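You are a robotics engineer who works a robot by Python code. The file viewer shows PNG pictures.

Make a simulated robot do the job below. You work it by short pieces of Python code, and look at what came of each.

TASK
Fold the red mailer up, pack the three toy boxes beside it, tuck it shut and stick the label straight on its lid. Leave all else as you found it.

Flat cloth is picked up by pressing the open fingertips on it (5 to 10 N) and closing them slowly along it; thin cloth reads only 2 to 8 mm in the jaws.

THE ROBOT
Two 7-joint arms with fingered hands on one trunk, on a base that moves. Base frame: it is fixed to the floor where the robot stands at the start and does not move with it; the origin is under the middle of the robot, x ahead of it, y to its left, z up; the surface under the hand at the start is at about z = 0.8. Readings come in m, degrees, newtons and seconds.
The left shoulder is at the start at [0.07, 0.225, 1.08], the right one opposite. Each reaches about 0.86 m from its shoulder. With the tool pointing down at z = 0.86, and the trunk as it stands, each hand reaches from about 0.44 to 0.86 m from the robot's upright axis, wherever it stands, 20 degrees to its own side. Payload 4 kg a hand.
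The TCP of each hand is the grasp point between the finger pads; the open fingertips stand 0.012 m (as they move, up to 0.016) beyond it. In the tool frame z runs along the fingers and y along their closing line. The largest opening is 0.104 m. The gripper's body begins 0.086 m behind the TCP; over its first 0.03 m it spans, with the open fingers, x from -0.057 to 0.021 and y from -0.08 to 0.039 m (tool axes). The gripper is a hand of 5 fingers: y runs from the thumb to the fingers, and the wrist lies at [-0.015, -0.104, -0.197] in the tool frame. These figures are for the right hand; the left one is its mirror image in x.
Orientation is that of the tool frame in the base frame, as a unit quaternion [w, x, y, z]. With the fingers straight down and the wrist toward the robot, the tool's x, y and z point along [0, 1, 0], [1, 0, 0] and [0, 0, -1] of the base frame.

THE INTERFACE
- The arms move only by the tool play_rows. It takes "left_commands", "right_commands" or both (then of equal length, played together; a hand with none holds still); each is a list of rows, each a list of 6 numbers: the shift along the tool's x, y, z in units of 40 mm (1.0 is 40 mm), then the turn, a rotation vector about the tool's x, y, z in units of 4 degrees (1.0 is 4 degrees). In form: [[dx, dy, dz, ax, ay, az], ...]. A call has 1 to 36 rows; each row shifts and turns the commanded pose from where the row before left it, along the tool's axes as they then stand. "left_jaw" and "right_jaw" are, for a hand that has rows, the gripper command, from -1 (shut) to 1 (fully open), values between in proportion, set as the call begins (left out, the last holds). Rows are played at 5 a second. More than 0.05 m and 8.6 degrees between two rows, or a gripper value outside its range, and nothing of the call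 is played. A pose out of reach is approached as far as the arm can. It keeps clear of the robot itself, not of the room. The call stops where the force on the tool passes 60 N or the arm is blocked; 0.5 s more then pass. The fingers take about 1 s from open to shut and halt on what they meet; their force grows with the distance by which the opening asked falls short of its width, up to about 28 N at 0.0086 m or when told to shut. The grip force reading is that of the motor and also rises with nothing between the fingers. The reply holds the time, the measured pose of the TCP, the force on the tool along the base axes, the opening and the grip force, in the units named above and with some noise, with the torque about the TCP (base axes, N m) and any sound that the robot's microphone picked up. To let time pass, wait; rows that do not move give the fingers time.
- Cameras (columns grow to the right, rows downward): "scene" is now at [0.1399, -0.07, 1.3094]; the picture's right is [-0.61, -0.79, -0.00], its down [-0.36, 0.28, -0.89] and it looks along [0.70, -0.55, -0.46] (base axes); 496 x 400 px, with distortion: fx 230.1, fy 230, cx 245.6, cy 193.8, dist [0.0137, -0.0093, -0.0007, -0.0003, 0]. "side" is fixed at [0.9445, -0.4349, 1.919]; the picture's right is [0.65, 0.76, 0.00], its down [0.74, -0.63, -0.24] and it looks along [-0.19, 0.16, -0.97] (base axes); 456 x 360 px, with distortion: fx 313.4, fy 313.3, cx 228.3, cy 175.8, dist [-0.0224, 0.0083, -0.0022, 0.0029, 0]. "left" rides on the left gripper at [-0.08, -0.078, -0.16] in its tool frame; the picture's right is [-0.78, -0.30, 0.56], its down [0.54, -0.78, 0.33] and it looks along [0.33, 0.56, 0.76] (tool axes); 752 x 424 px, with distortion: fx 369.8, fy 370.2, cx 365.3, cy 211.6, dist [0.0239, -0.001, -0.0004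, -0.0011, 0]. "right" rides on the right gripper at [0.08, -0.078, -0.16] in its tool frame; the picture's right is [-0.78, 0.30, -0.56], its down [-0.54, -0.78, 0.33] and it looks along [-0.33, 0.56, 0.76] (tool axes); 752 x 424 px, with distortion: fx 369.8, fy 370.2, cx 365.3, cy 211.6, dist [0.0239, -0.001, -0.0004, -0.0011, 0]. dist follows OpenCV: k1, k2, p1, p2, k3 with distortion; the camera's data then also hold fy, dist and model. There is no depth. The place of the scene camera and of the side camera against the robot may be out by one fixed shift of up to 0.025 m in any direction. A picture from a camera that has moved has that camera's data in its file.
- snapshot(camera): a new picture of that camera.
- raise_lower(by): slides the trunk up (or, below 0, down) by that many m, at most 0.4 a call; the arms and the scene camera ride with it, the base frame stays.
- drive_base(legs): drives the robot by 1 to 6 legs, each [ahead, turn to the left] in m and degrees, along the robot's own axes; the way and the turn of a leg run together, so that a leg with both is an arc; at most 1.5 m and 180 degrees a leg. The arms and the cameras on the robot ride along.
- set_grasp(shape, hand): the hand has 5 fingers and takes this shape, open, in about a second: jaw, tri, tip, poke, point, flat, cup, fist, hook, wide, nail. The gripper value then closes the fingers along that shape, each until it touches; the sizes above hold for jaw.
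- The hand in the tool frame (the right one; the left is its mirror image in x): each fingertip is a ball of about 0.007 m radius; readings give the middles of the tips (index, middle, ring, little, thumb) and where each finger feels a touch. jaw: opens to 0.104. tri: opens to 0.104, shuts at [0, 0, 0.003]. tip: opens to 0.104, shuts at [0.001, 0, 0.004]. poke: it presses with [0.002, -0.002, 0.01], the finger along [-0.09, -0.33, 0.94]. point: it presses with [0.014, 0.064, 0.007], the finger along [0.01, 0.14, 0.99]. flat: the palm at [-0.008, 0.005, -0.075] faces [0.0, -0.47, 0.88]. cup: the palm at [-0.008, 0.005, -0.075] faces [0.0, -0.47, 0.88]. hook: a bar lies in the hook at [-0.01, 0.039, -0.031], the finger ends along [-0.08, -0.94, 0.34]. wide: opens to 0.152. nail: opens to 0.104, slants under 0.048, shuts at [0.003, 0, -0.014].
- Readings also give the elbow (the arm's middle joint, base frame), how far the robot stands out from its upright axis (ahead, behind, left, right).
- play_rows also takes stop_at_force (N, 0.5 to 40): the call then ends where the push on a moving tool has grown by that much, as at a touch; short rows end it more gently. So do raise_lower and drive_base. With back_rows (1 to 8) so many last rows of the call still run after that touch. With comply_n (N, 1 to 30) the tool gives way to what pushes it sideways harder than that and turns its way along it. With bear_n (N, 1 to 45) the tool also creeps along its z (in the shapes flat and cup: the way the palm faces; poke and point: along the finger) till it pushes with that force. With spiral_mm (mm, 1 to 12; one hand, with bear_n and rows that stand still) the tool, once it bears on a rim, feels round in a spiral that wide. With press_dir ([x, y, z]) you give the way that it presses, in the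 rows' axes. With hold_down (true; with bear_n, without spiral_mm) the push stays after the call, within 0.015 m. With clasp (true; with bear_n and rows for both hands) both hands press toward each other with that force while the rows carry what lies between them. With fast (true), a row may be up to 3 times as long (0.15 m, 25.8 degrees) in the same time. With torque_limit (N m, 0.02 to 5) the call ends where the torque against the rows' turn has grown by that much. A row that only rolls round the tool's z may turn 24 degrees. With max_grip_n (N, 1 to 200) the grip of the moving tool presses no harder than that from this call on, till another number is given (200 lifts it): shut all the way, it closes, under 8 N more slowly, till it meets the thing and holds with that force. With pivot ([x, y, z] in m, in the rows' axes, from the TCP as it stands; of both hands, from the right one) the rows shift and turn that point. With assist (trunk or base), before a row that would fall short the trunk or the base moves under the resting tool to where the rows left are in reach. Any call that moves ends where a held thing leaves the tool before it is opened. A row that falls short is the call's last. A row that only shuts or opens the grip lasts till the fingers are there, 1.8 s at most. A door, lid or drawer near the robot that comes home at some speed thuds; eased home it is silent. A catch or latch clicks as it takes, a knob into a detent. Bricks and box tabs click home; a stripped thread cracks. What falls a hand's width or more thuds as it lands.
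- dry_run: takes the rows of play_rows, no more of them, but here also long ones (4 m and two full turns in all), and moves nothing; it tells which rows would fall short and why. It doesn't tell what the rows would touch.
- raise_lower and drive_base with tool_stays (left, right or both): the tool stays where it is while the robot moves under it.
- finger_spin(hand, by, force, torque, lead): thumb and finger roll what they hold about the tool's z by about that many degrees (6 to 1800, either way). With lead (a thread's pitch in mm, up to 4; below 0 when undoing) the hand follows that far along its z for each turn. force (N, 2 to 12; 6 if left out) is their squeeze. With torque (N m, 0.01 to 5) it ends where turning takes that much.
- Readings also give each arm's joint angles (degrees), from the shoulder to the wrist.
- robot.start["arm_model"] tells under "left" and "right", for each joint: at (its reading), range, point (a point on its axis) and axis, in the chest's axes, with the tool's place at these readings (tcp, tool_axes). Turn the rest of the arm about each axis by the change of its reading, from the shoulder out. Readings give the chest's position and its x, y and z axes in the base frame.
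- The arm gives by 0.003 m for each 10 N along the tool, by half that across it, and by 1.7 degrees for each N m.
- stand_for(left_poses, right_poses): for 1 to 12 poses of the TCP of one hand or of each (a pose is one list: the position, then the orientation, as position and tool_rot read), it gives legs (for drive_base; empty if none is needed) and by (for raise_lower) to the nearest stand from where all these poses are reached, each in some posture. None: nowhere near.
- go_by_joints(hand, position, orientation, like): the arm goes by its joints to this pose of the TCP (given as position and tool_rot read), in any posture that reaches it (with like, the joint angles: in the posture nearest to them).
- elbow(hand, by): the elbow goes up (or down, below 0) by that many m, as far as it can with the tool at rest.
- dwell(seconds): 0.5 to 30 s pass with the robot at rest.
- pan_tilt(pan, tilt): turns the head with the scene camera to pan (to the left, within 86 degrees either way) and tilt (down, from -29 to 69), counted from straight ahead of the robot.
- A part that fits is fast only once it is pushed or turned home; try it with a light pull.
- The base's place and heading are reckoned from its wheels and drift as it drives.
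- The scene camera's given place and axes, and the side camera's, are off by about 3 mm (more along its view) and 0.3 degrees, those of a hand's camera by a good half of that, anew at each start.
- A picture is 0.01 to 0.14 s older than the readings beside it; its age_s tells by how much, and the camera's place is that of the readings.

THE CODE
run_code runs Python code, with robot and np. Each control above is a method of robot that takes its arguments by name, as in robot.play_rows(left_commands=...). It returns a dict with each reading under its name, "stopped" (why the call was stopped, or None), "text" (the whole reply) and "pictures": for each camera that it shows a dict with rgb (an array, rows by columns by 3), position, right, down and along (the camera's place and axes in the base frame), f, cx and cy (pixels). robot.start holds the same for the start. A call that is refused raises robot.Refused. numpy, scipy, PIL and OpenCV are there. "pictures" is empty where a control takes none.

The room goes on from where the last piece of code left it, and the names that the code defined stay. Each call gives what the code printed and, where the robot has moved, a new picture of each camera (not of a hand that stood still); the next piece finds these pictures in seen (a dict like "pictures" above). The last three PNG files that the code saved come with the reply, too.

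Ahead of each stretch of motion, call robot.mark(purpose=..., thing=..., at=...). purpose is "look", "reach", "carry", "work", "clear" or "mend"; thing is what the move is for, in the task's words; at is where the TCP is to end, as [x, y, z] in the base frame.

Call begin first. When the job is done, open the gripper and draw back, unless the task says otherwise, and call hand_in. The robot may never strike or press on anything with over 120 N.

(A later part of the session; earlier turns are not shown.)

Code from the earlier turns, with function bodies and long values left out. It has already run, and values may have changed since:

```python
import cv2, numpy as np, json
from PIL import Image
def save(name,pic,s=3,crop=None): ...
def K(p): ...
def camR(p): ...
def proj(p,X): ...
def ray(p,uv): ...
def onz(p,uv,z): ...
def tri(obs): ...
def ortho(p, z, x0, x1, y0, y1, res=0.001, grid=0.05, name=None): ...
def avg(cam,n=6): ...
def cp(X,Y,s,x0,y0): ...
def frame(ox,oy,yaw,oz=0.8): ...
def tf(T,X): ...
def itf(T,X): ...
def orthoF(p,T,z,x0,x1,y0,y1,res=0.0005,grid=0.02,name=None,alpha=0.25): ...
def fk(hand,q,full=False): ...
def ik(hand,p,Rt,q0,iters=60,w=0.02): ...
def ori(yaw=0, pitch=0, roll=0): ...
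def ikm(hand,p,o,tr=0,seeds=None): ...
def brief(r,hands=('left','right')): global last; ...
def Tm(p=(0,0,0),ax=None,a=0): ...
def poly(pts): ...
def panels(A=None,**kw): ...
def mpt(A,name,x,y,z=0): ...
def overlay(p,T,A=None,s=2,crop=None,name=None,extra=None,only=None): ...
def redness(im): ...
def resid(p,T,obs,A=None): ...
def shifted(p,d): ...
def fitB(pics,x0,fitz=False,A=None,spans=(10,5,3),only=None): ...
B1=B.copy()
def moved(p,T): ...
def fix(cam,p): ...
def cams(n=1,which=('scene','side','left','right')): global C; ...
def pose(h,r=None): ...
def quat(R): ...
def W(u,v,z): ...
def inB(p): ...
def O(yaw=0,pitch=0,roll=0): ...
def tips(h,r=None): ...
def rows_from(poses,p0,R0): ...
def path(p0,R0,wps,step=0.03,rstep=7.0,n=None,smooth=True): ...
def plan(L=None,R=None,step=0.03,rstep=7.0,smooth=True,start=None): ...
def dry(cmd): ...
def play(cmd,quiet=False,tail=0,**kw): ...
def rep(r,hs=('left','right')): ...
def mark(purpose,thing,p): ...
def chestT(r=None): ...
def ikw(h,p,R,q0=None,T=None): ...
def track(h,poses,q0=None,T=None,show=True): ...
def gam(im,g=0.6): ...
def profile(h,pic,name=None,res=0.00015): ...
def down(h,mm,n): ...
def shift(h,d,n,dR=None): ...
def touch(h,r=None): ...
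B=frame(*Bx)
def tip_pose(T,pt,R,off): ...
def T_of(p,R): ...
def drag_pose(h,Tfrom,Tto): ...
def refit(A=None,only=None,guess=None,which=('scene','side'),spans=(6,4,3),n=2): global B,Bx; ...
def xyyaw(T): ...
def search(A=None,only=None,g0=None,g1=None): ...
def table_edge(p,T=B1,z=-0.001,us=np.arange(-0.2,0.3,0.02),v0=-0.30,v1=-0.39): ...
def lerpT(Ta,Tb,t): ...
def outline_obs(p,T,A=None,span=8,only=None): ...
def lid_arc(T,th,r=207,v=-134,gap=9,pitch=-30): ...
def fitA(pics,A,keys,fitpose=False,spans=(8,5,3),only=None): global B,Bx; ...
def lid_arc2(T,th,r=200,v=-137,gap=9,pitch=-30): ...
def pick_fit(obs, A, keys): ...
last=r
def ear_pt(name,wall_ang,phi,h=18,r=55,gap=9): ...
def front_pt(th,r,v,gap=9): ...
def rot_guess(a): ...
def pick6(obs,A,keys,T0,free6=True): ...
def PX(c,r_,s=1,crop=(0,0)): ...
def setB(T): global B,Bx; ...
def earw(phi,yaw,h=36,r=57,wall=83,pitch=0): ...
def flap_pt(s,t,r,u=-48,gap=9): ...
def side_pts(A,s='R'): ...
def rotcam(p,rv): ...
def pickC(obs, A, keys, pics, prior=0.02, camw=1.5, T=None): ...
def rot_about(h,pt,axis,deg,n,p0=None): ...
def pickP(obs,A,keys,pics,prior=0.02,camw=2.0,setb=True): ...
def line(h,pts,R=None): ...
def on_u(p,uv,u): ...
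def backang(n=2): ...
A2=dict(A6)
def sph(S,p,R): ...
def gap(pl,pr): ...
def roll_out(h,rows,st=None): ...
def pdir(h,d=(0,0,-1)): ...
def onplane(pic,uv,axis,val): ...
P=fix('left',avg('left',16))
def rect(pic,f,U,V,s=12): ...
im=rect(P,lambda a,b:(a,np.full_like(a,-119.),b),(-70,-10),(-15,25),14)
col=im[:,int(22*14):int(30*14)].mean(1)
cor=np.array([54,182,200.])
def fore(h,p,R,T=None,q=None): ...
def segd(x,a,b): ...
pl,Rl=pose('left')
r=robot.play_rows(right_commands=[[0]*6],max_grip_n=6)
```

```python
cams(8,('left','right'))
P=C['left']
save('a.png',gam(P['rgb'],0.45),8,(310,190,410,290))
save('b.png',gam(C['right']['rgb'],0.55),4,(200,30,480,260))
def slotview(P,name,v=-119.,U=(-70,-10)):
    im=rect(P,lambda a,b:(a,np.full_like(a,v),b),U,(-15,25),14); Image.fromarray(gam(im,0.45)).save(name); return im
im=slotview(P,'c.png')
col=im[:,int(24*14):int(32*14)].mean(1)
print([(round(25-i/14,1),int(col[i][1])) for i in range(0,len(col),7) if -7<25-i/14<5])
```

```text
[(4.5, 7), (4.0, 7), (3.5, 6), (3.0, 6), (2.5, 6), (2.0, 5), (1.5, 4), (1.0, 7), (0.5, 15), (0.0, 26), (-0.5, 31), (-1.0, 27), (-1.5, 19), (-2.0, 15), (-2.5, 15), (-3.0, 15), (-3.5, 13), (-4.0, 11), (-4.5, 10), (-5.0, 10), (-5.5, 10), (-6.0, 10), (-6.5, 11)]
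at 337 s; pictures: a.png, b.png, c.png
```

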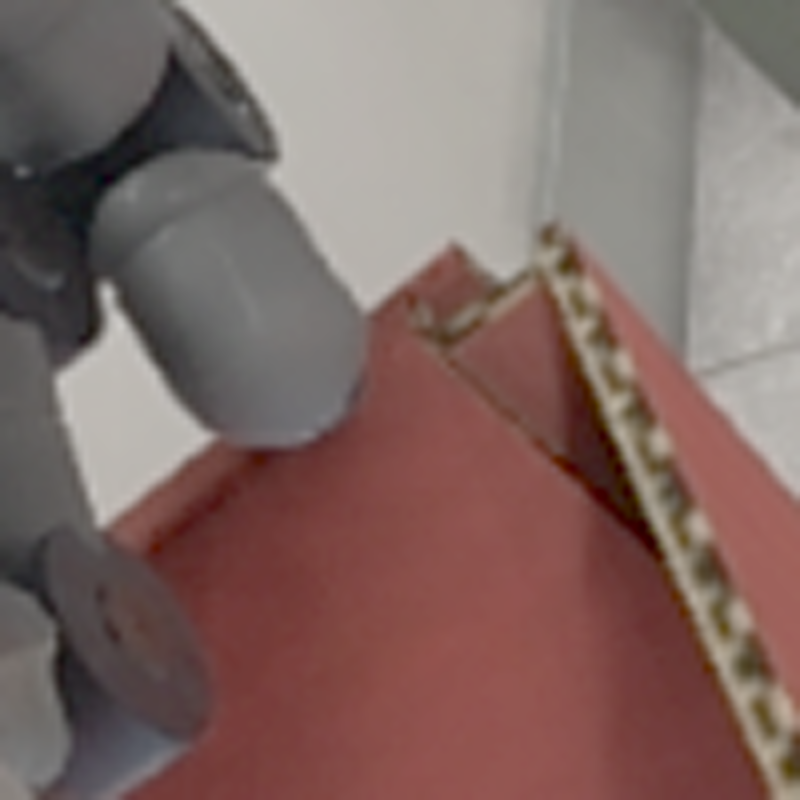

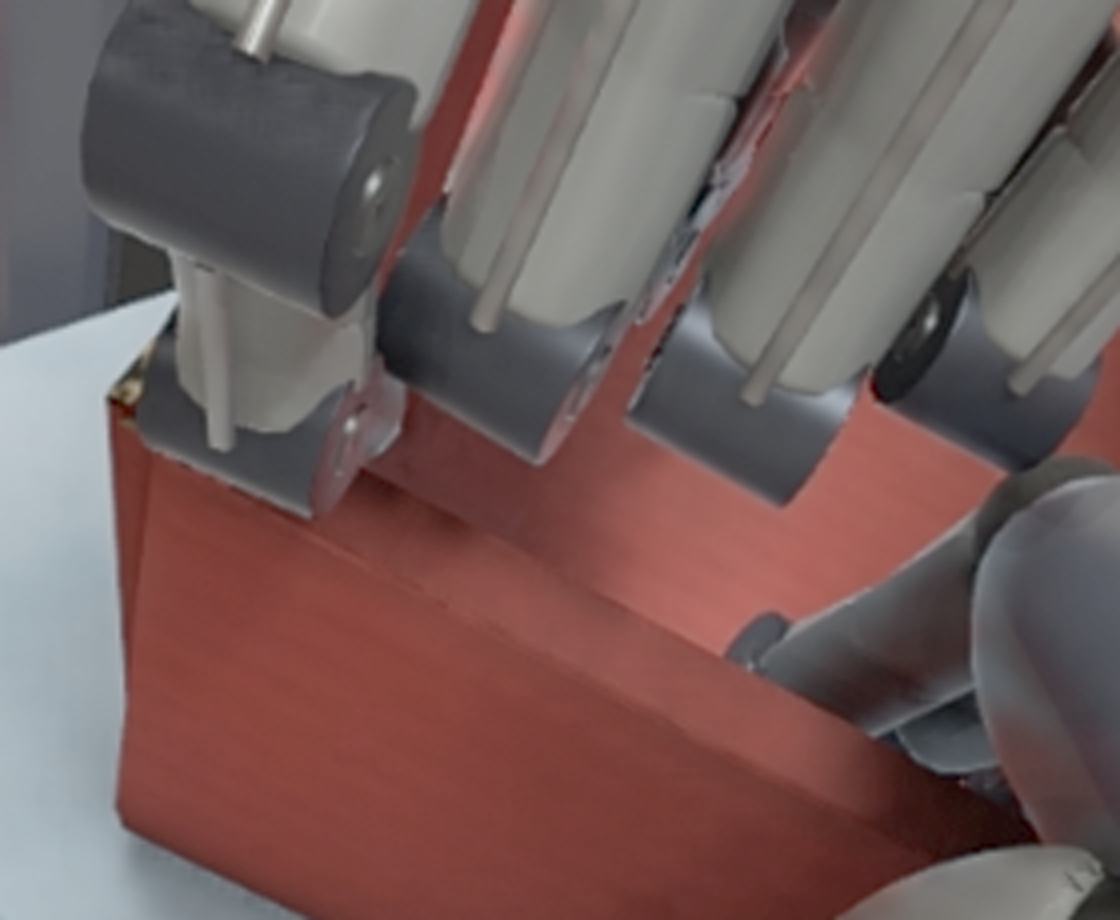

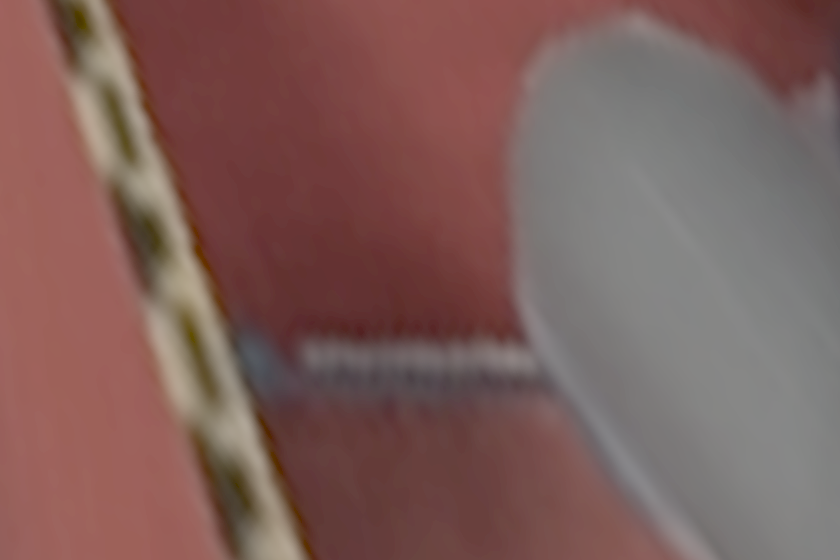

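```python
r=robot.play_rows(left_commands=[[0]*6]*6,bear_n=36,press_dir=pdir('left',(0,0.1,-1)),hold_down=True)
rep(r); print(r['left_fingertips'])
cams(6,('left','right'))
P=C['left']
save('a.png',gam(P['rgb'],0.45),8,(310,190,410,290))
save('b.png',gam(C['right']['rgb'],0.55),4,(200,30,480,260))
im=slotview(P,'c.png')
col=im[:,int(24*14):int(32*14)].mean(1)
print([(round(25-i/14,1),int(col[i][1])) for i in range(0,len(col),7) if -7<25-i/14<5])
```

```text
t 338.4 stopped: None base [0.1768, -0.5999, 8.3] chest z 1.2991
  > left_mean force: [-0.12, 3.06, 31.27]
  > left_still pressing with: 36
  > left_touch: [[-0.0051, 0.0259, -0.0086], -, -, -, -]
  > right_mean force: [-1.29, 0.69, -0.06]
  > right_touch: [[0.0062, 0.0079, 0.0038], [-0.0102, 0.0069, 0.0011], -, -, [0.0003, -0.0018, 0.0032]]
  > left joints allow a turn about the tool's z of: [30.0, 0.0]
  > heard: click, click
  > stops so far: 1, the hardest at 64 N
  left tcp [-65.9 -98.1  65.9] F [ 1.3  1.5 35.8] w 0.0412 g 0.1 idx [ -70.5 -119.2   87.5] thumb [-63.3 -68.6  73.1] q [ 37  -9 -87  80  21 -40  21] elb [ 67. 344. 240.]
  right tcp [  -9.6 -123.5   19.1] F [-0.   1.9  0.2] w 0.0087 g 6.4 idx [ -17.4 -111.3   18.5] thumb [ -10.4 -131.3   15.2] q [  28   43  -42   71   89  -98 -100] elb [-228. -177.  287.]
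[[-0.0025, 0.0264, -0.0152], [0.0095, -0.0034, -0.047], [0.025, -0.007, -0.0548], [0.0367, -0.0083, -0.0606], [-0.0009, -0.0267, -0.0147]]
[(4.5, 7), (4.0, 6), (3.5, 6), (3.0, 6), (2.5, 6), (2.0, 5), (1.5, 5), (1.0, 5), (0.5, 5), (0.0, 4), (-0.5, 4), (-1.0, 6), (-1.5, 13), (-2.0, 22), (-2.5, 26), (-3.0, 22), (-3.5, 15), (-4.0, 10), (-4.5, 7), (-5.0, 7), (-5.5, 7), (-6.0, 7), (-6.5, 7)]
at 338 s; pictures: scene, left, side, a.png, b.png, c.png
```

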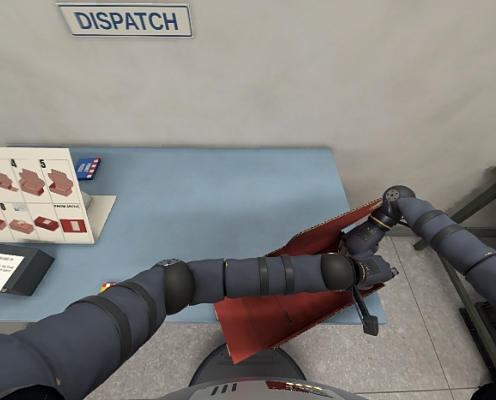

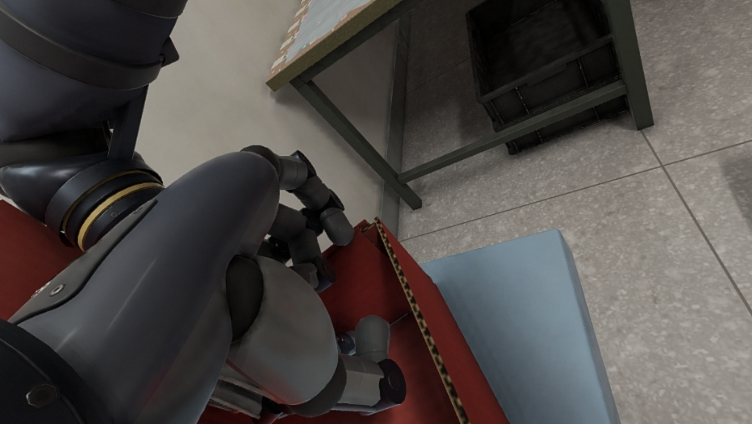

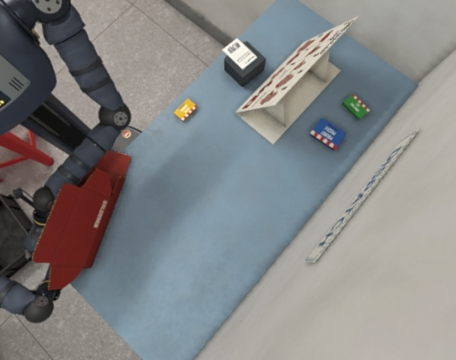

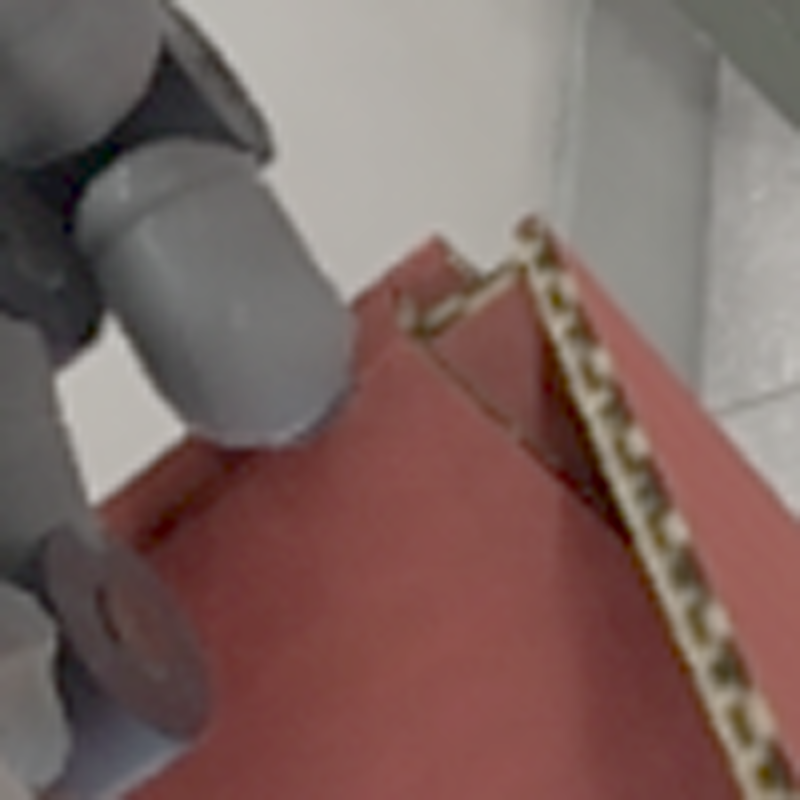

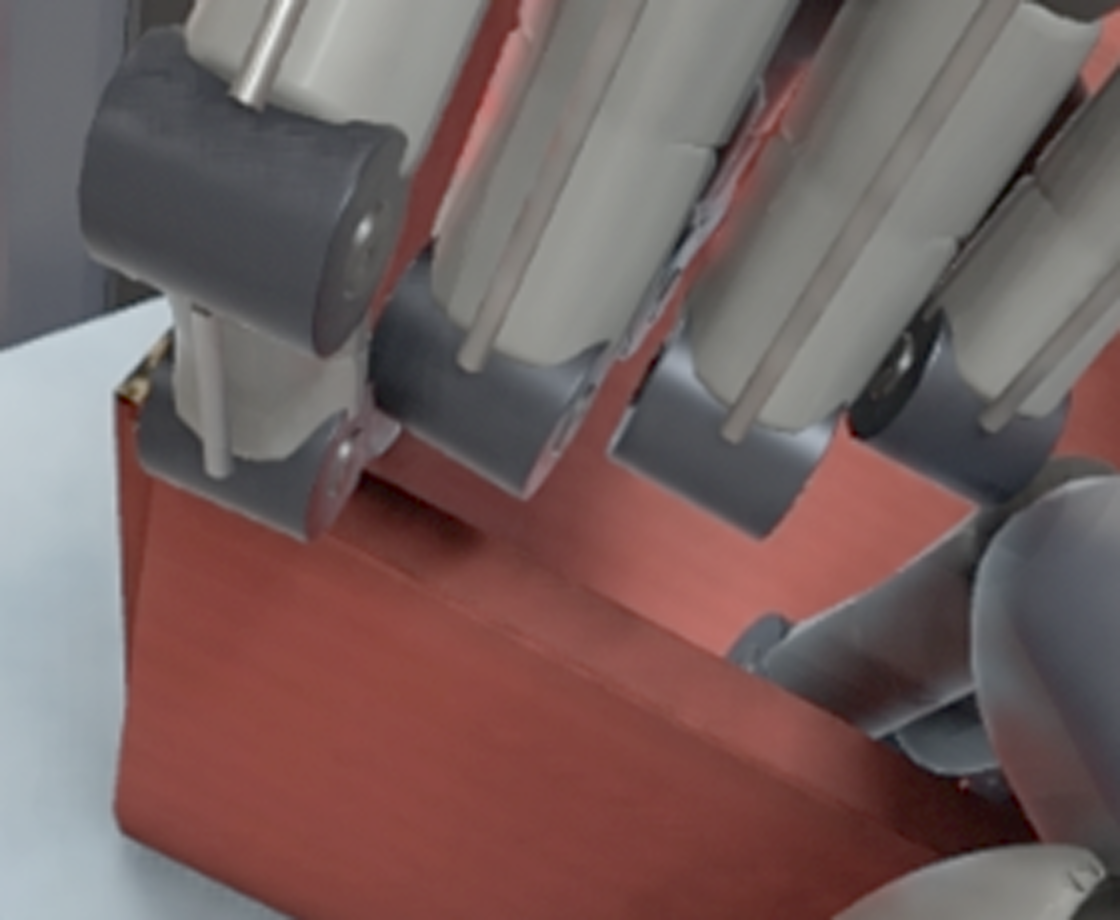

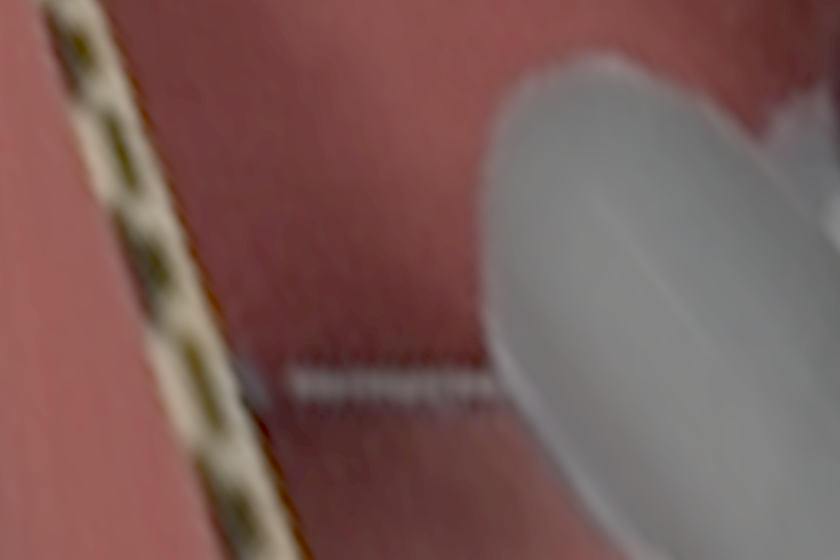

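```python
def chain(pts,rs,step=9):
    out=[]
    for i in range(len(pts)-1):
        a,b=np.array(pts[i],float),np.array(pts[i+1],float); n=max(1,int(np.linalg.norm(b-a)/step))
        for t in np.arange(n)/n: out.append([*(a+t*(b-a)),rs[i]+t*(rs[i+1]-rs[i])])
    out.append([*pts[-1],rs[-1]]); return out
MCP=[(11,28,-88),(-10,30,-88),(-28,27,-92),(-47,20,-98)]
CURL=[[(9,38,-41),(7,11,-33),(6,-3,-47)],[(-9,36,-41),(-9,9,-33),(-9.5,-3.4,-47)],[(-26,33,-46),(-25,7,-40),(-25,-7,-55)],[(-42,28,-56),(-38,4,-48),(-37,-8,-61)]]
def hand(h,shape,jaw=1):
    w=(jaw+1)/2*104; yt=7+w/2; parts={}
    parts['palm']=[[5,10,-110,17],[-20,10,-110,17],[-42,0,-115,16],[3,-15,-125,19],[-25,-20,-128,20],[-12,-60,-150,36],[-13,-80,-172,36]]
    parts['wrist']=[[-15,-104,-197,43]]
    parts['cam']=[[80,-78,-160,22],[55,-88,-175,10],[30,-95,-185,10]]
    F=[list(c) for c in CURL]
    def jf(x,y,z): return [(x*0.5+MCP[i][0]*0.5,y*0.45+28+(MCP[i][1]-28),z-46),(x,y*0.85+10,z-18),(x,y,z)]
    th=[(0,-50,-105),(0,-42,-78),(0,-30-0.4*yt,-48),(0,-12-0.85*yt,-20),(0,-yt-1,2)]
    if shape in('jaw','tri','tip'):
        for i,(x,z) in enumerate([(6,3),(-11,4),(-28,0),(-43,-15)][:{'jaw':4,'tri':2,'tip':1}[shape]]): F[i]=jf(x,yt,z)
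    if shape=='nail':
        i=0
        if w<48: F[0]=[(5,min(50,yt+26),-44),(2,yt+16,-18),(1.4,yt,-13.5)]; th=[(0,-50,-105),(0,-42,-78),(0,-48,-52),(0,-yt-20,-22),(1,-yt-0.5,-14.5)]
        else: F[0]=jf(1,yt,2)
    if shape=='point':
        F[0]=[(13,57,-44),(14,61,-17),(14,63,0)]; th=[(0,-50,-105),(2,-33,-78),(8,-25,-50),(5,-8,-32),(-5,8,-22)]
    if shape=='poke':
        F[0]=[(8,30,-40),(4,8,-14),(2.6,0.3,3.4)]; th=[(0,-50,-105),(2,-35,-78),(8,-30,-50),(5,-20,-35),(0,-12,-25)]
    for i,nm in enumerate(['idx','mid','ring','lit']): parts[nm]=chain([MCP[i]]+F[i],[12,10,9,7.2])
    parts['thumb']=chain(th,[24,22,13,9.5,7.2])
    S=np.concatenate([np.array(v,float) for v in parts.values()]); N=sum([[k]*len(v) for k,v in parts.items()],[])
    if h=='left': S[:,0]*=-1
    return S,np.array(N)
def place(SN,p,R):
    S,N=SN; X=itf(B,p+(S[:,:3]/1000)@R.T)*1000; return X,S[:,3],N
def polyd(X,T,pg):
    L=itf(T,X/1000)*1000; P=pg[:,:2]*1000; a=P; b=np.roll(P,-1,0); d=b-a
    t=np.clip(((L[:,None,:2]-a)*d).sum(2)/(d*d).sum(1),0,1); e=np.linalg.norm(L[:,None,:2]-a-t[...,None]*d,axis=2).min(1)
    x,y=L[:,0:1],L[:,1:2]; cr=((a[:,1]>y)!=(b[:,1]>y))&(x<(d[:,0])*(y-a[:,1])/np.where(d[:,1]==0,1e-9,d[:,1])+a[:,0]); ins=cr.sum(1)%2==1
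    return np.hypot(np.where(ins,0,e),L[:,2])-1.25
def tabled(X):
    Y=itf(B1,tf(B,X/1000))*1000; d=np.stack([np.maximum(-266-Y[:,0],0),np.maximum(-341.5-Y[:,1],0),np.maximum(Y[:,2]+1,0)+np.maximum(-45-Y[:,2],0)],1); return np.linalg.norm(d,axis=1)
def clear(SN,p,R,A,skip=(),lim=8,other=None,arm=None):
    X,r,N=place(SN,p,R)
    if arm is not None:
        wr=X[N=='wrist'][0]; E=np.linspace(wr,arm,9)[1:]; X=np.r_[X,E]; r=np.r_[r,[38]*8]; N=np.r_[N,['fore']*8]
    out=[]
    D={k:polyd(X,T,pg)-r for k,(T,pg) in panels(A).items() if k not in skip}; D['table']=tabled(X)-r
    if other is not None: D['other']=(np.linalg.norm(X[:,None]-other[0][None],axis=2)-other[1][None]).min(1)-r
    for k,d in D.items():
        if d.min()<lim: out.append(f"{k}/{N[d.argmin()]}:{d.min():.0f}")
    return ' '.join(out)
def check(h,poses,SN,A,skip=(),lim=8,other=None,q=None):
    q=last[h+'_joint angles'] if q is None else q; T=chestT()
    for i,(p,R) in enumerate(poses):
        q,e1,e2=ikw(h,p,R,q,T); el=inB(tf(T,fk(h,q,True)[2][3]))
        print(i,inB(p).round().astype(int),q.round().astype(int),'!%.0f'%(e1*1000) if e1>0.001 else '',clear(SN(i) if callable(SN) else SN,p,R,A(i) if callable(A) else A,skip,lim,other(i) if callable(other) else other,el))
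    return q
cams(4,('scene','side'))
A3=dict(A2,back=83,lid=21,front=85,oR=90,sR=92,iR=88)
overlay(C['scene'],B,A3,4,(180,160,460,380),'a.png',only=['lid','tuck','dL','dR','back','iL','front','efL'])
overlay(C['side'],B,A3,6,(0,140,160,320),'b.png',only=['lid','tuck','dL','dR','back','iL','ebL'])
print(clear(hand('right','jaw',-0.9),*pose('right'),A3)); print(clear(hand('left','nail',-0.25),*pose('left'),A3,other=place(hand('right','jaw',-0.9),*pose('right')),arm=inB(last['left_elbow'])))
```

```text
base/ring:3 lid/palm:3 efR/idx:0 ebR/ring:3 oR/thumb:0 sR/lit:6 iR/idx:-3 dR/palm:-13 table/ring:6
efR/idx:1 oR/idx:-1 sR/idx:-3 iR/idx:-3 other/lit:7
at 338 s; pictures: a.png, b.png
```

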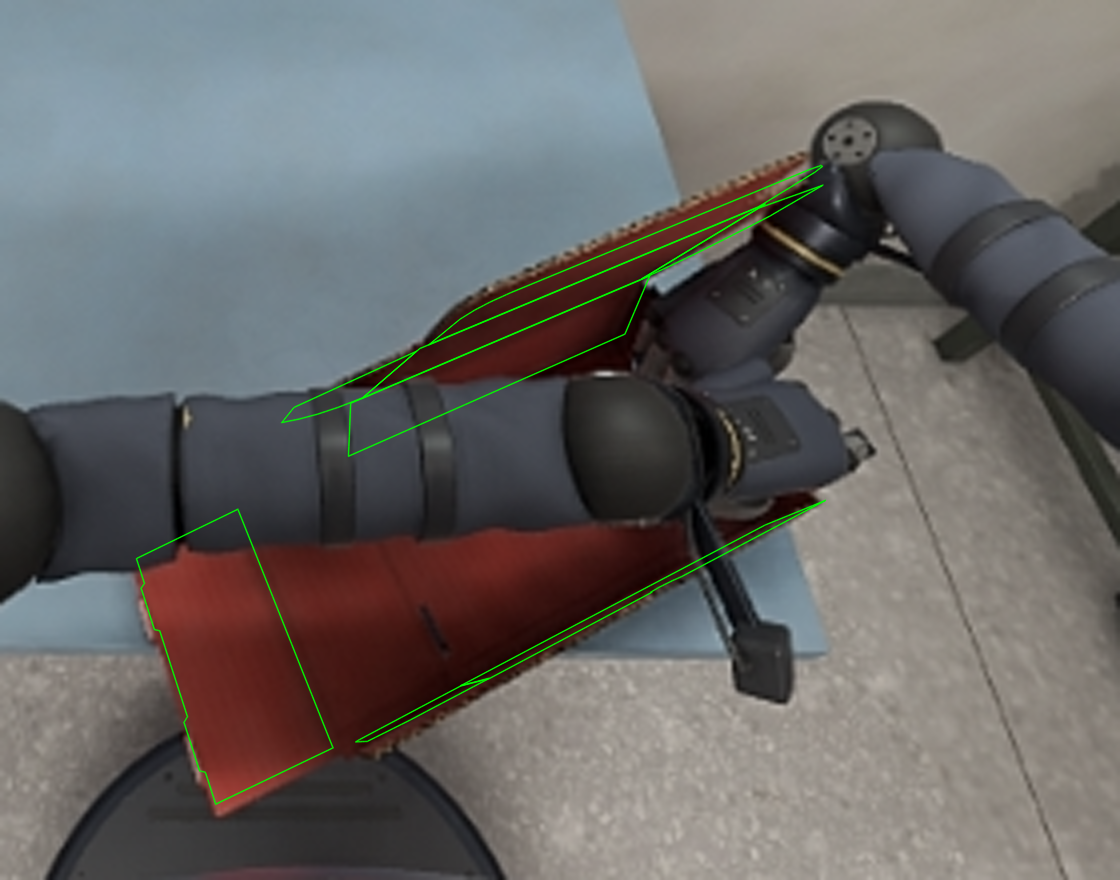

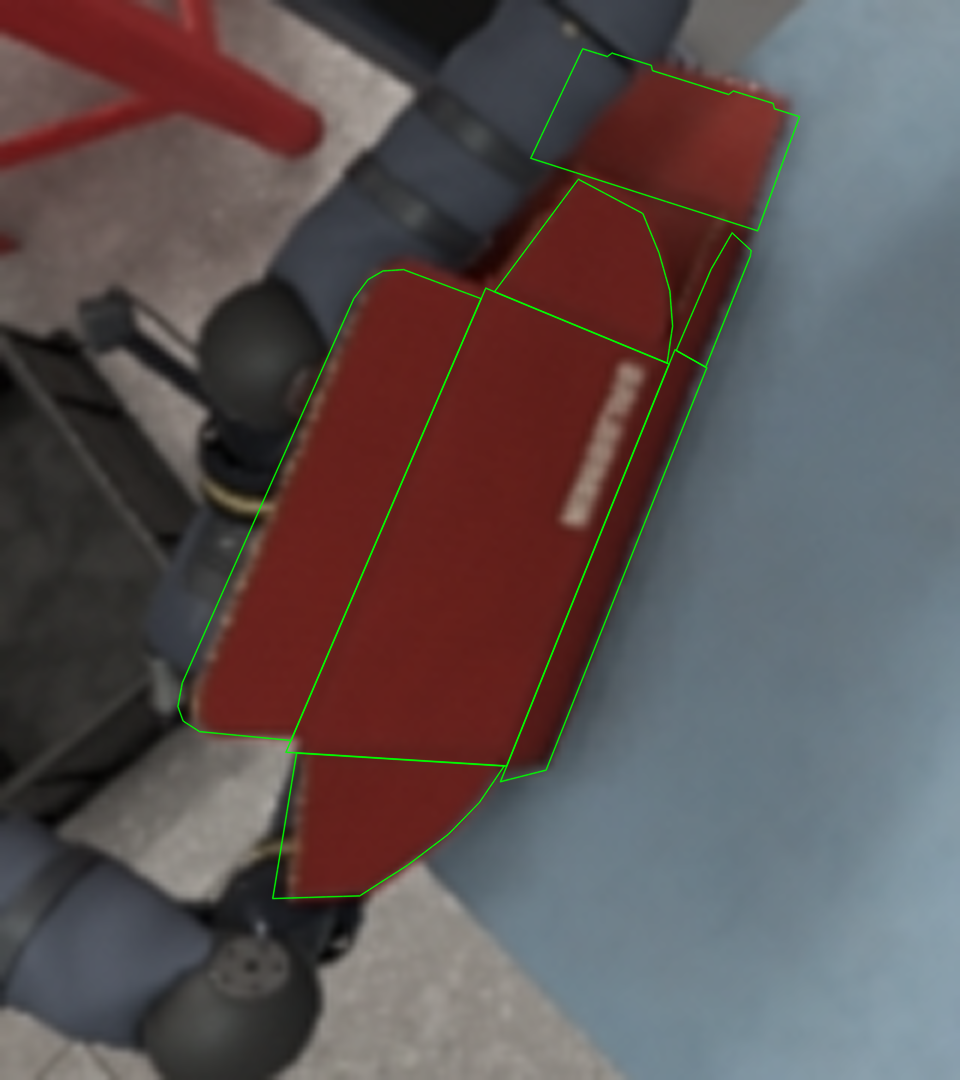

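```python
obs=[('scene','iL',-74,76,PX(220,815,4,(180,160))),('side','iL',74,76,PX(793,104,6,(0,140))),('side','dR',126,-68,PX(290,897,6,(0,140))),('side','lid',155.5,-114.5,PX(297,750,6,(0,140))),('side','tuck',0,109,PX(490,290,6,(0,140))),('scene','efL',-60,75,PX(368,752,4,(180,160))),('side','lid',0,-114.5,PX(510,768,6,(0,140)))]
CC=dict(C); CC['right']=fix('right',avg('right',2))
obs+=[('right','oR',-80.5,0,PX(118,828,4,(200,30))),('right','front',-77.5,-123,PX(120,400,4,(200,30)))]
A3,_=pickP(obs,A3,['lid','front'],CC)
PT=np.array([-0.014,0.063,0.0])
Ah=dict(A3,lid=11)
HR=tip_pose(B,(5,-42,9),ori(90,0,6),np.array([0,0,0.004])); oth=place(hand('right','jaw',-1),*HR)
print('hold',clear(hand('right','jaw',-1),*HR,Ah))
def earpath(name,wa,o0,o1,h=50,r=58,phis=(0,22,45,68,90,112,135)):
    out=[]
    for f in phis:
        t=f/135; o=np.array(o0)*(1-t)+np.array(o1)*t; out.append(tip_pose(B,ear_pt(name,wa,f,h,r),ori(*o),PT))
    return out
ph=(0,22,45,68,90,112,135)
for o0,o1 in [((-60,15,-10),(-45,0,-5)),((-75,25,0),(-45,0,0))]:
    print('back',o0,o1); q=check('left',earpath('ebL',A3['back'],o0,o1),hand('left','point'),lambda i:dict(Ah,ebL=ph[i]),other=oth)
for o0,o1 in [((-75,5,0),(-75,0,0))]:
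    print('front',o0,o1); q=check('left',earpath('efL',A3['front'],o0,o1),hand('left','point'),lambda i:dict(Ah,ebL=78,efL=ph[i]),other=oth,q=q)
```

```text
{'lid': 18.7, 'front': 83.4} shift [-0.9  1.6  1. ] B1 [-163.6 -175.5] cam [ 0.26  0.05 -0.18] res [-0.5 -0.  -0.1  0.9 -0.5  0.1  0.5  0.2 -0.4  0.8  0.8  0.2  0.  -1.3
 -0.   0.1  0.2 -0.2]
hold base/mid:-2 lid/wrist:6 dR/wrist:-6 table/mid:2
back (-60, 15, -10) (-45, 0, -5)
0 [ 73 239  31] [  2  48 -63 123 -12 -34  56]  ebL/idx:-4
1 [ 49 238  36] [ -1  45 -63 126 -15 -42  56]  ebL/idx:-2
2 [ 25 228  42] [ -3  40 -65 128 -17 -51  54]  ebL/idx:1
3 [  7 210  47] [ -4  33 -66 128 -18 -60  52]  ebL/idx:1
4 [ -3 189  51] [ -4  26 -65 127 -19 -67  49]  ebL/idx:1
5 [ -4 165  53] [ -3  19 -64 124 -18 -73  46]  ebL/idx:1
6 [  3 143  55] [ -2  13 -63 120 -18 -78  44]  ebL/idx:1
back (-75, 25, 0) (-45, 0, 0)
0 [ 93 240  23] [  0  50 -60 116 -19 -14  47]  ebL/idx:-5
1 [ 65 240  30] [ -4  47 -60 122 -21 -27  47]  ebL/idx:-3
2 [ 38 231  37] [ -6  42 -63 126 -22 -40  46]  ebL/idx:-0
3 [ 16 213  43] [ -6  35 -65 127 -23 -54  44]  ebL/idx:1
4 [  3 191  49] [ -6  26 -65 126 -24 -65  42]  ebL/idx:1
5 [ -1 167  53] [ -6  17 -63 123 -24 -73  40]  ebL/idx:1
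6 [  3 143  56] [ -5   8 -61 119 -24 -80  38]  ebL/idx:1
front (-75, 5, 0) (-75, 0, 0)
0 [-96 245  44] [-12  35 -74 132 -23 -58  31]  efL/idx:-2
1 [-74 244  48] [ -9  36 -72 133 -17 -59  29]  efL/idx:-1
2 [-53 235  51] [ -5  35 -70 133 -11 -62  27]  efL/idx:-0
3 [-37 218  54] [ -2  32 -68 132  -6 -64  25]  efL/idx:1
4 [-30 196  56] [  0  28 -68 129  -4 -67  23]  efL/idx:1
5 [-31 174  56] [  2  23 -68 127  -3 -70  22]  efL/idx:1
6 [-40 153  56] [  3  18 -69 124  -4 -73  22]  efL/idx:1
at 338 s; pictures: none, as the robot has not moved
```

```python
def dryp(h,poses,show=700):
    r=robot.dry_run(**{h+'_commands':rows_from(poses,*pose(h))}); t=r['text']; k=t.find(h+' fingertips at'); print('dry',len(poses),':',t[:k if k>0 else show][:show]); return r
EB=earpath('ebL',A3['back'],(-70,20,0),(-50,0,0)); EF=earpath('efL',A3['front'],(-95,5,0),(-80,0,0))
up=lambda P,d:(P[0]+[0,0,d/1000],P[1])
pl=pose('left')
dryp('left',[up(pl,50),tip_pose(B,(-30,120,130),ori(-80,15),PT),tip_pose(B,(60,240,110),ori(-70,20),PT)]+EB+[up(EB[4],50),up(EF[0],50)]+EF)
FT=lambda w:np.array([0.003,(7+w/2)/1000,0.0035])
FP=[((-62,273,-24),58),((-62,273,0),58),((-60,254,66),56),((-48,203,118),45),((-30,134,140),30),((-12,88,130),22),((0,70,112),20),((5,66,93),18),((5,63,70),10),((5,63,48),5)]
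FL=[tip_pose(B,p,ori(-92,a,-5 if i>3 else 0),FT(58)) for i,(p,a) in enumerate(FP)]
fl=[(0,0),(3,0),(24,5),(48,11),(72,18),(90,23),(90,36),(90,46),(90,53),(90,62)]
q=check('left',FL,hand('left','jaw',0.115),lambda i:dict(Ah,ebL=85,efL=85,oL=fl[i][0],sL=fl[i][1],iL=fl[i][1]*(1 if i<8 else 1.1)),other=oth,q=q)
dryp('left',[up(pl,50),tip_pose(B,(-30,120,130),ori(-80,15),PT),EF[-1],up(EF[3],50),tip_pose(B,(-62,310,60),ori(-92,40),FT(58)),tip_pose(B,(-62,310,-24),ori(-92,58),FT(58))]+FL);
```

```text
dry 19 : left hand would fall short: row 12 (row 12: the arm would meet the robot's body; short by 0.068 m and 28.0 degrees; another posture of the arm reaches the last pose; with assist the robot looks for a place from which the rows are in reach)

0 [-64 295 -53] [-23  31 -42  74 -19  62  16]  iL/mid:-5
1 [-64 295 -29] [-24  36 -46  81 -14  57  13]  iL/ring:-9
2 [-62 277  38] [-25  44 -50 101  -7  42  11]  iL/mid:-9
3 [-50 231  95] [-19  49 -55 122  -7  11  16]  iL/mid:-7
4 [-33 167 125] [ 10  43 -73 132   6 -27  23]  iL/mid:-7
5 [-15 123 120] [ 20  33 -74 127  16 -41  20]  iL/mid:-3
6 [ -3 105 103] [ 22  29 -74 121  20 -42  17]  oL/thumb:7 sL/thumb:7 iL/mid:-1
7 [  3 101  86] [ 21  28 -73 118  22 -42  14]  efL/thumb:8 ebL/thumb:3 oL/thumb:2 sL/thumb:5 iL/mid:0
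8 [ 3 99 68] [ 23  24 -73 115  25 -51  12]  efL/thumb:7 ebL/thumb:1 oL/thumb:1 iL/mid:-2
9 [ 3 99 49] [ 24  21 -73 111  27 -55  11]  efL/thumb:6 ebL/thumb:-0 oL/thumb:2 sL/thumb:8 iL/mid:0
dry 16 : every row is in reach
at 338 s; pictures: scene, side
```

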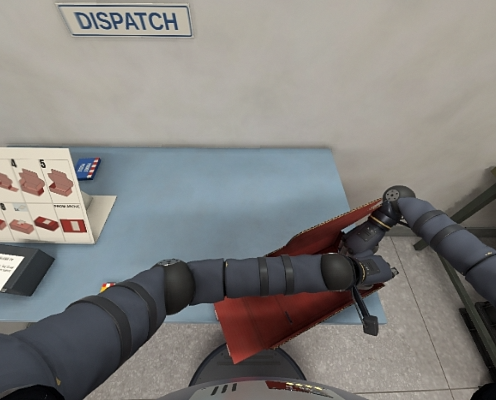

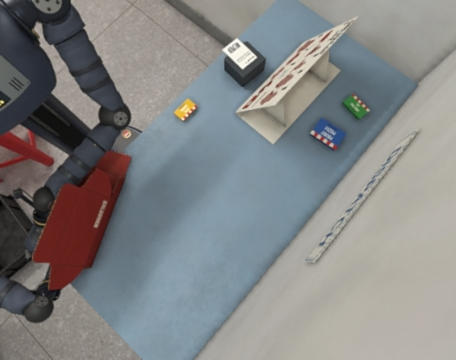

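```python
for o0,o1 in [((-115,10,0),(-85,0,0)),((-128,10,0),(-85,0,0)),((-110,10,-15),(-85,0,-5)),((-120,25,-10),(-85,5,0))]:
    EF=earpath('efL',A3['front'],o0,o1); print(o0,o1)
    dryp('left',[up(pl,50),tip_pose(B,(-30,120,130),ori(-80,15),PT),tip_pose(B,(60,240,110),ori(-70,20),PT)]+EB+[up(EB[4],50),up(EF[0],50)]+EF,250)
    q=check('left',EF,hand('left','point'),lambda i:dict(Ah,ebL=78,efL=ph[i]),other=oth,q=[0,30,-70,125,0,-50,20])
```

```text
(-115, 10, 0) (-85, 0, 0)
dry 19 : every row is in reach

0 [-55 231  39] [ 21  44 -83 125  36 -38 -14]  efL/idx:-5
1 [-37 234  43] [ 16  44 -77 127  34 -42 -12]  efL/idx:-3
2 [-21 227  47] [ 13  42 -72 127  31 -47  -8]  efL/idx:-1
3 [-10 212  51] [ 11  39 -68 127  27 -52  -3]  efL/idx:1
4 [ -8 193  54] [ 10  33 -67 126  21 -58   2]  efL/idx:1
5 [-14 173  55] [  9  27 -67 125  15 -64   7]  efL/idx:1
6 [-29 152  56] [  8  21 -68 123   8 -70  13]  efL/idx:1
(-128, 10, 0) (-85, 0, 0)
dry 19 : every row is in reach

0 [-44 221  39] [ 33  41 -89 120  57 -39 -33]  efL/idx:-6
1 [-27 226  43] [ 25  43 -81 123  51 -43 -27]  efL/idx:-4
2 [-12 222  47] [ 20  42 -74 124  44 -46 -19]  efL/idx:-1
3 [ -4 209  51] [ 16  39 -70 125  36 -51 -11]  efL/idx:1
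4 [ -3 192  54] [ 14  34 -67 125  27 -57  -3]  efL/idx:1
5 [-11 172  55] [ 11  28 -67 124  18 -63   5]  efL/idx:1
6 [-29 152  56] [  8  21 -68 123   8 -70  13]  efL/idx:1
(-110, 10, -15) (-85, 0, -5)
dry 19 : every row is in reach

0 [-62 236  35] [ 23  43 -83 121  54 -37 -14]  efL/idx:-9
1 [-43 237  40] [ 19  44 -76 123  50 -40 -11]  efL/idx:-6
2 [-26 229  45] [ 16  43 -72 124  45 -44  -7]  efL/idx:-3
3 [-14 214  49] [ 15  40 -68 124  39 -49  -1]  efL/idx:-0
4 [-10 194  52] [ 14  35 -67 124  32 -55   4]  efL/idx:1
5 [-15 173  54] [ 13  29 -67 123  24 -61  10]  efL/idx:1
6 [-29 152  55] [ 11  23 -69 122  15 -67  15]  efL/idx:1
(-120, 25, -10) (-85, 5, 0)
dry 19 : every row is in reach

0 [-57 226  21] [  57   37 -128  111   46    7    1]  efL/idx:-10
1 [-38 229  27] [  50   44 -116  115   50   -3   -6]  efL/idx:-5
2 [-20 224  33] [ 33  48 -94 118  50 -17 -13]  efL/idx:-1
3 [ -9 210  39] [ 20  45 -78 121  39 -30  -6]  efL/idx:1
4 [ -7 192  44] [ 13  39 -70 122  28 -40   1]  efL/idx:1
5 [-13 172  48] [  9  32 -67 123  17 -51   7]  efL/idx:1
6 [-29 152  51] [  5  24 -67 123   6 -61  12]  efL/idx:1
at 338 s; pictures: scene, side
```

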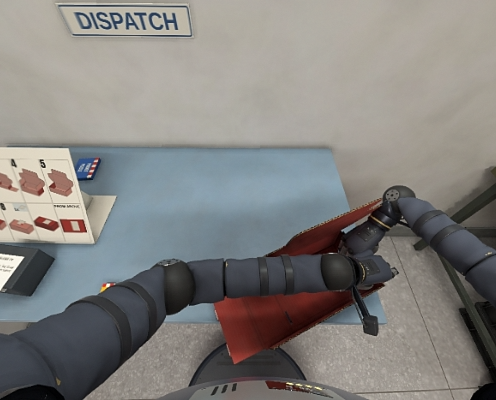

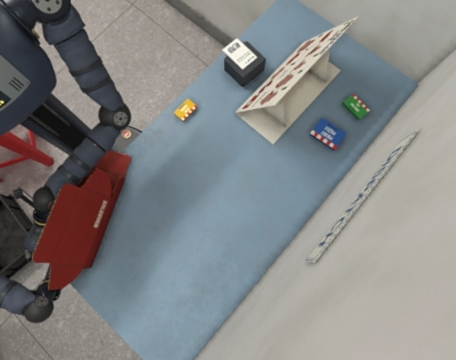

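```python
pl=pose('left'); pr=pose('right')
Lw=[(pl[0]+[0,0,0.05],pl[1]),(W(-55,20,135),O(-92,14)),(W(-25,170,135),O(-85,18)),(W(25,275,105),O(-75,20))]
Rw=[(W(-11,-124,45),O(95,3,12)),(W(-20,-121,98),O(92,0,4)),(W(-22,-75,100),O(90,0,0)),(W(-14,-44,70),O(90,0,2))]
cmd=plan(L=Lw,R=Rw,step=0.035)
PL=roll_out('left',cmd['left_commands']); PR=roll_out('right',cmd['right_commands'])
A4=dict(A3,lid=23)
check('left',PL,hand('left','nail',-0.25),A4,other=lambda i:place(hand('right','jaw',-0.5),*PR[i]))
check('right',PR,hand('right','jaw',-0.5),A4); dry(cmd);
```

```text
0 [-67 -99 106] [ 38  -9 -84  85  22 -47  21]  tuck/fore:1
1 [-66 -94 121] [ 38  -9 -83  88  21 -50  22]  tuck/fore:1
2 [-64 -64 129] [ 37  -4 -83  97  18 -55  24]  
3 [-60 -20 133] [ 34   2 -82 107  15 -59  25]  
4 [-55  20 135] [ 30   7 -81 115  12 -62  26]  
5 [-50  54 135] [ 26  13 -80 121   9 -63  25]  
6 [-45  88 135] [ 21  19 -78 127   6 -62  24]  
7 [-39 122 135] [ 16  25 -76 132   4 -60  23]  
8 [-30 155 135] [ 12  32 -73 136   2 -57  23]  
9 [-19 186 134] [  7  38 -70 140   0 -52  24]  
10 [ -6 216 128] [  2  45 -66 141  -3 -46  27]  
11 [  9 246 117] [ -3  52 -63 141  -8 -40  32]  
12 [ 25 275 105] [ -8  58 -59 140 -15 -33  40]  
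0 [ -11 -124   32] [  36   50  -57   75   99  -91 -100]  lid/palm:2 iR/idx:6 dR/palm:-15
1 [ -11 -124   45] [  40   53  -63   79  103  -87 -100]  lid/palm:-0 iR/idx:7 dR/palm:-16
2 [ -12 -124   60] [ 42  56 -65  83 105 -85 -98]  lid/palm:-1 iR/idx:7 dR/palm:-13
3 [ -14 -123   77] [ 42  60 -65  88 106 -83 -97]  lid/palm:-1 iR/idx:7 dR/palm:-3
4 [ -17 -123   91] [ 42  62 -64  92 107 -81 -96]  lid/palm:-0 dR/palm:-2
5 [ -20 -121   98] [ 40  65 -63  96 107 -79 -95]  lid/palm:3 dR/palm:2
6 [ -22 -114   99] [ 39  66 -61  98 106 -77 -95]  lid/palm:6 dR/palm:7
7 [ -23 -100  100] [ 37  66 -60 101 105 -75 -93]  
8 [-23 -83 100] [ 35  66 -59 105 104 -72 -90]  
9 [-21 -71 100] [ 33  66 -58 107 102 -71 -88]  
10 [-20 -61  94] [ 33  64 -58 107 101 -71 -86]  
11 [-17 -52  83] [ 33  62 -59 106  99 -71 -85]  tuck/palm:6
12 [-14 -44  70] [ 32  60 -60 105  98 -70 -85]  lid/palm:6 tuck/palm:1
dry 13 : every row is in reach
left fingertips at the last pose, as now bent (base frame): [[0.43, -0.504, 0.926], [0.408, -0.471, 0.948], [0.415, -0.455, 0.955], [0.421, -0.445, 0.961], [0.393, -0.469, 0.91]]
right fingertips at the last pose, as now bent (base frame): [[0.546, -0.775, 0.866], [0.559, -0.765, 0.866], [0.573, -0.755, 0.87], [0.588, -0.749, 0.88], [0.562, -0.789, 0.867]]
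at 338 s; pictures: scene, side
```

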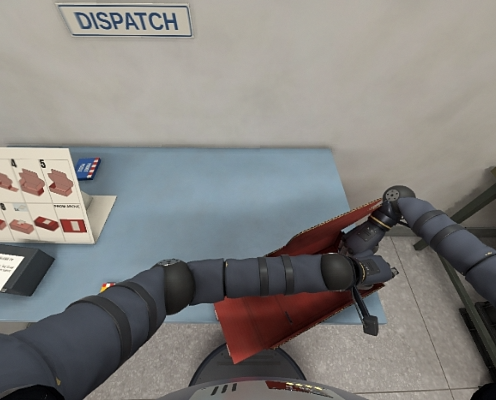

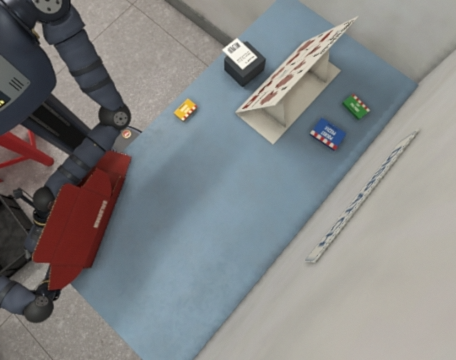

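```python
Lw=[(pl[0]+[0,0,0.042],pl[1]),(W(-55,20,122),O(-92,14)),(W(-25,170,122),O(-85,18)),(W(25,275,105),O(-75,20))]
Rw=[(W(-12,-124,45),O(95,3,11)),(W(-22,-121,100),O(92,0,3)),(W(-24,-75,102),O(90,0,0)),(W(-14,-44,70),O(90,0,2))]
cmd=plan(L=Lw,R=Rw,step=0.033)
mark('reach','left ears and base of the mailer',Lw[-1][0])
r=play(cmd,right_jaw=-0.5,max_grip_n=200)
r=robot.set_grasp(shape='point',hand='left'); rep(r); print(r['left_fingertips'])
cams(3)
overlay(C['scene'],B,A3,4,(180,160,460,380),'a.png')
overlay(C['side'],B,A3,6,(0,140,160,320),'b.png',only=['lid','tuck','dL','dR','back','iL','ebL'])
overlay(C['left'],B,A3,1.5,None,'c.png')
```

```text
t 341.6 stopped: None base [0.1768, -0.5999, 8.2] chest z 1.3023
  > left joints allow a turn about the tool's z of: [80.0, -80.0]
  > right joints allow a turn about the tool's z of: [190.0, -160.0]
  > stops so far: 1, the hardest at 64 N
  left tcp [ 25.1 278.1 102.7] F [-0.8 -1.2  0.7] w 0.0384 g 0.2 idx [ 29.  256.7 123.3] thumb [ 16.4 306.6 108.9] q [ 10  61 -79 140 -23 -40  52] elb [ 71. 726. 325.]
  right tcp [-12.4 -46.9  70.1] F [-0.2 -0.6  0.1] w 0.024 g 0.1 idx [-19.  -27.   66.2] thumb [-12.7 -67.   67.3] q [ 16  52 -36 104  88 -83 -84] elb [-298. -184.  302.]
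t 343.2 stopped: None base [0.1768, -0.5999, 8.2] chest z 1.3023
  > stops so far: 1, the hardest at 64 N
  left tcp [ 25.1 278.  102.4] F [ 0.5 -0.2 -0.3] w 0.0 g 0.0 idx [ 27.8 213.2 122.3] thumb [ 11.5 250.6 137.4] q [ 10  61 -79 140 -23 -40  52] elb [ 71. 727. 325.]
  right tcp [-12.1 -46.6  70.2] F [-0.1  0.2  0.1] w 0.024 g 0.1 idx [-18.7 -26.7  66.3] thumb [-12.4 -66.7  67.4] q [ 16  52 -36 104  88 -83 -84] elb [-298. -188.  302.]
[[-0.0135, 0.0665, -0.0009], [0.0103, -0.0076, -0.0523], [0.0245, -0.0111, -0.0555], [0.0366, -0.0101, -0.0601], [-0.019, 0.0324, -0.0274]]
at 343 s; pictures: scene, right, left, side, a.png, b.png, c.png
```

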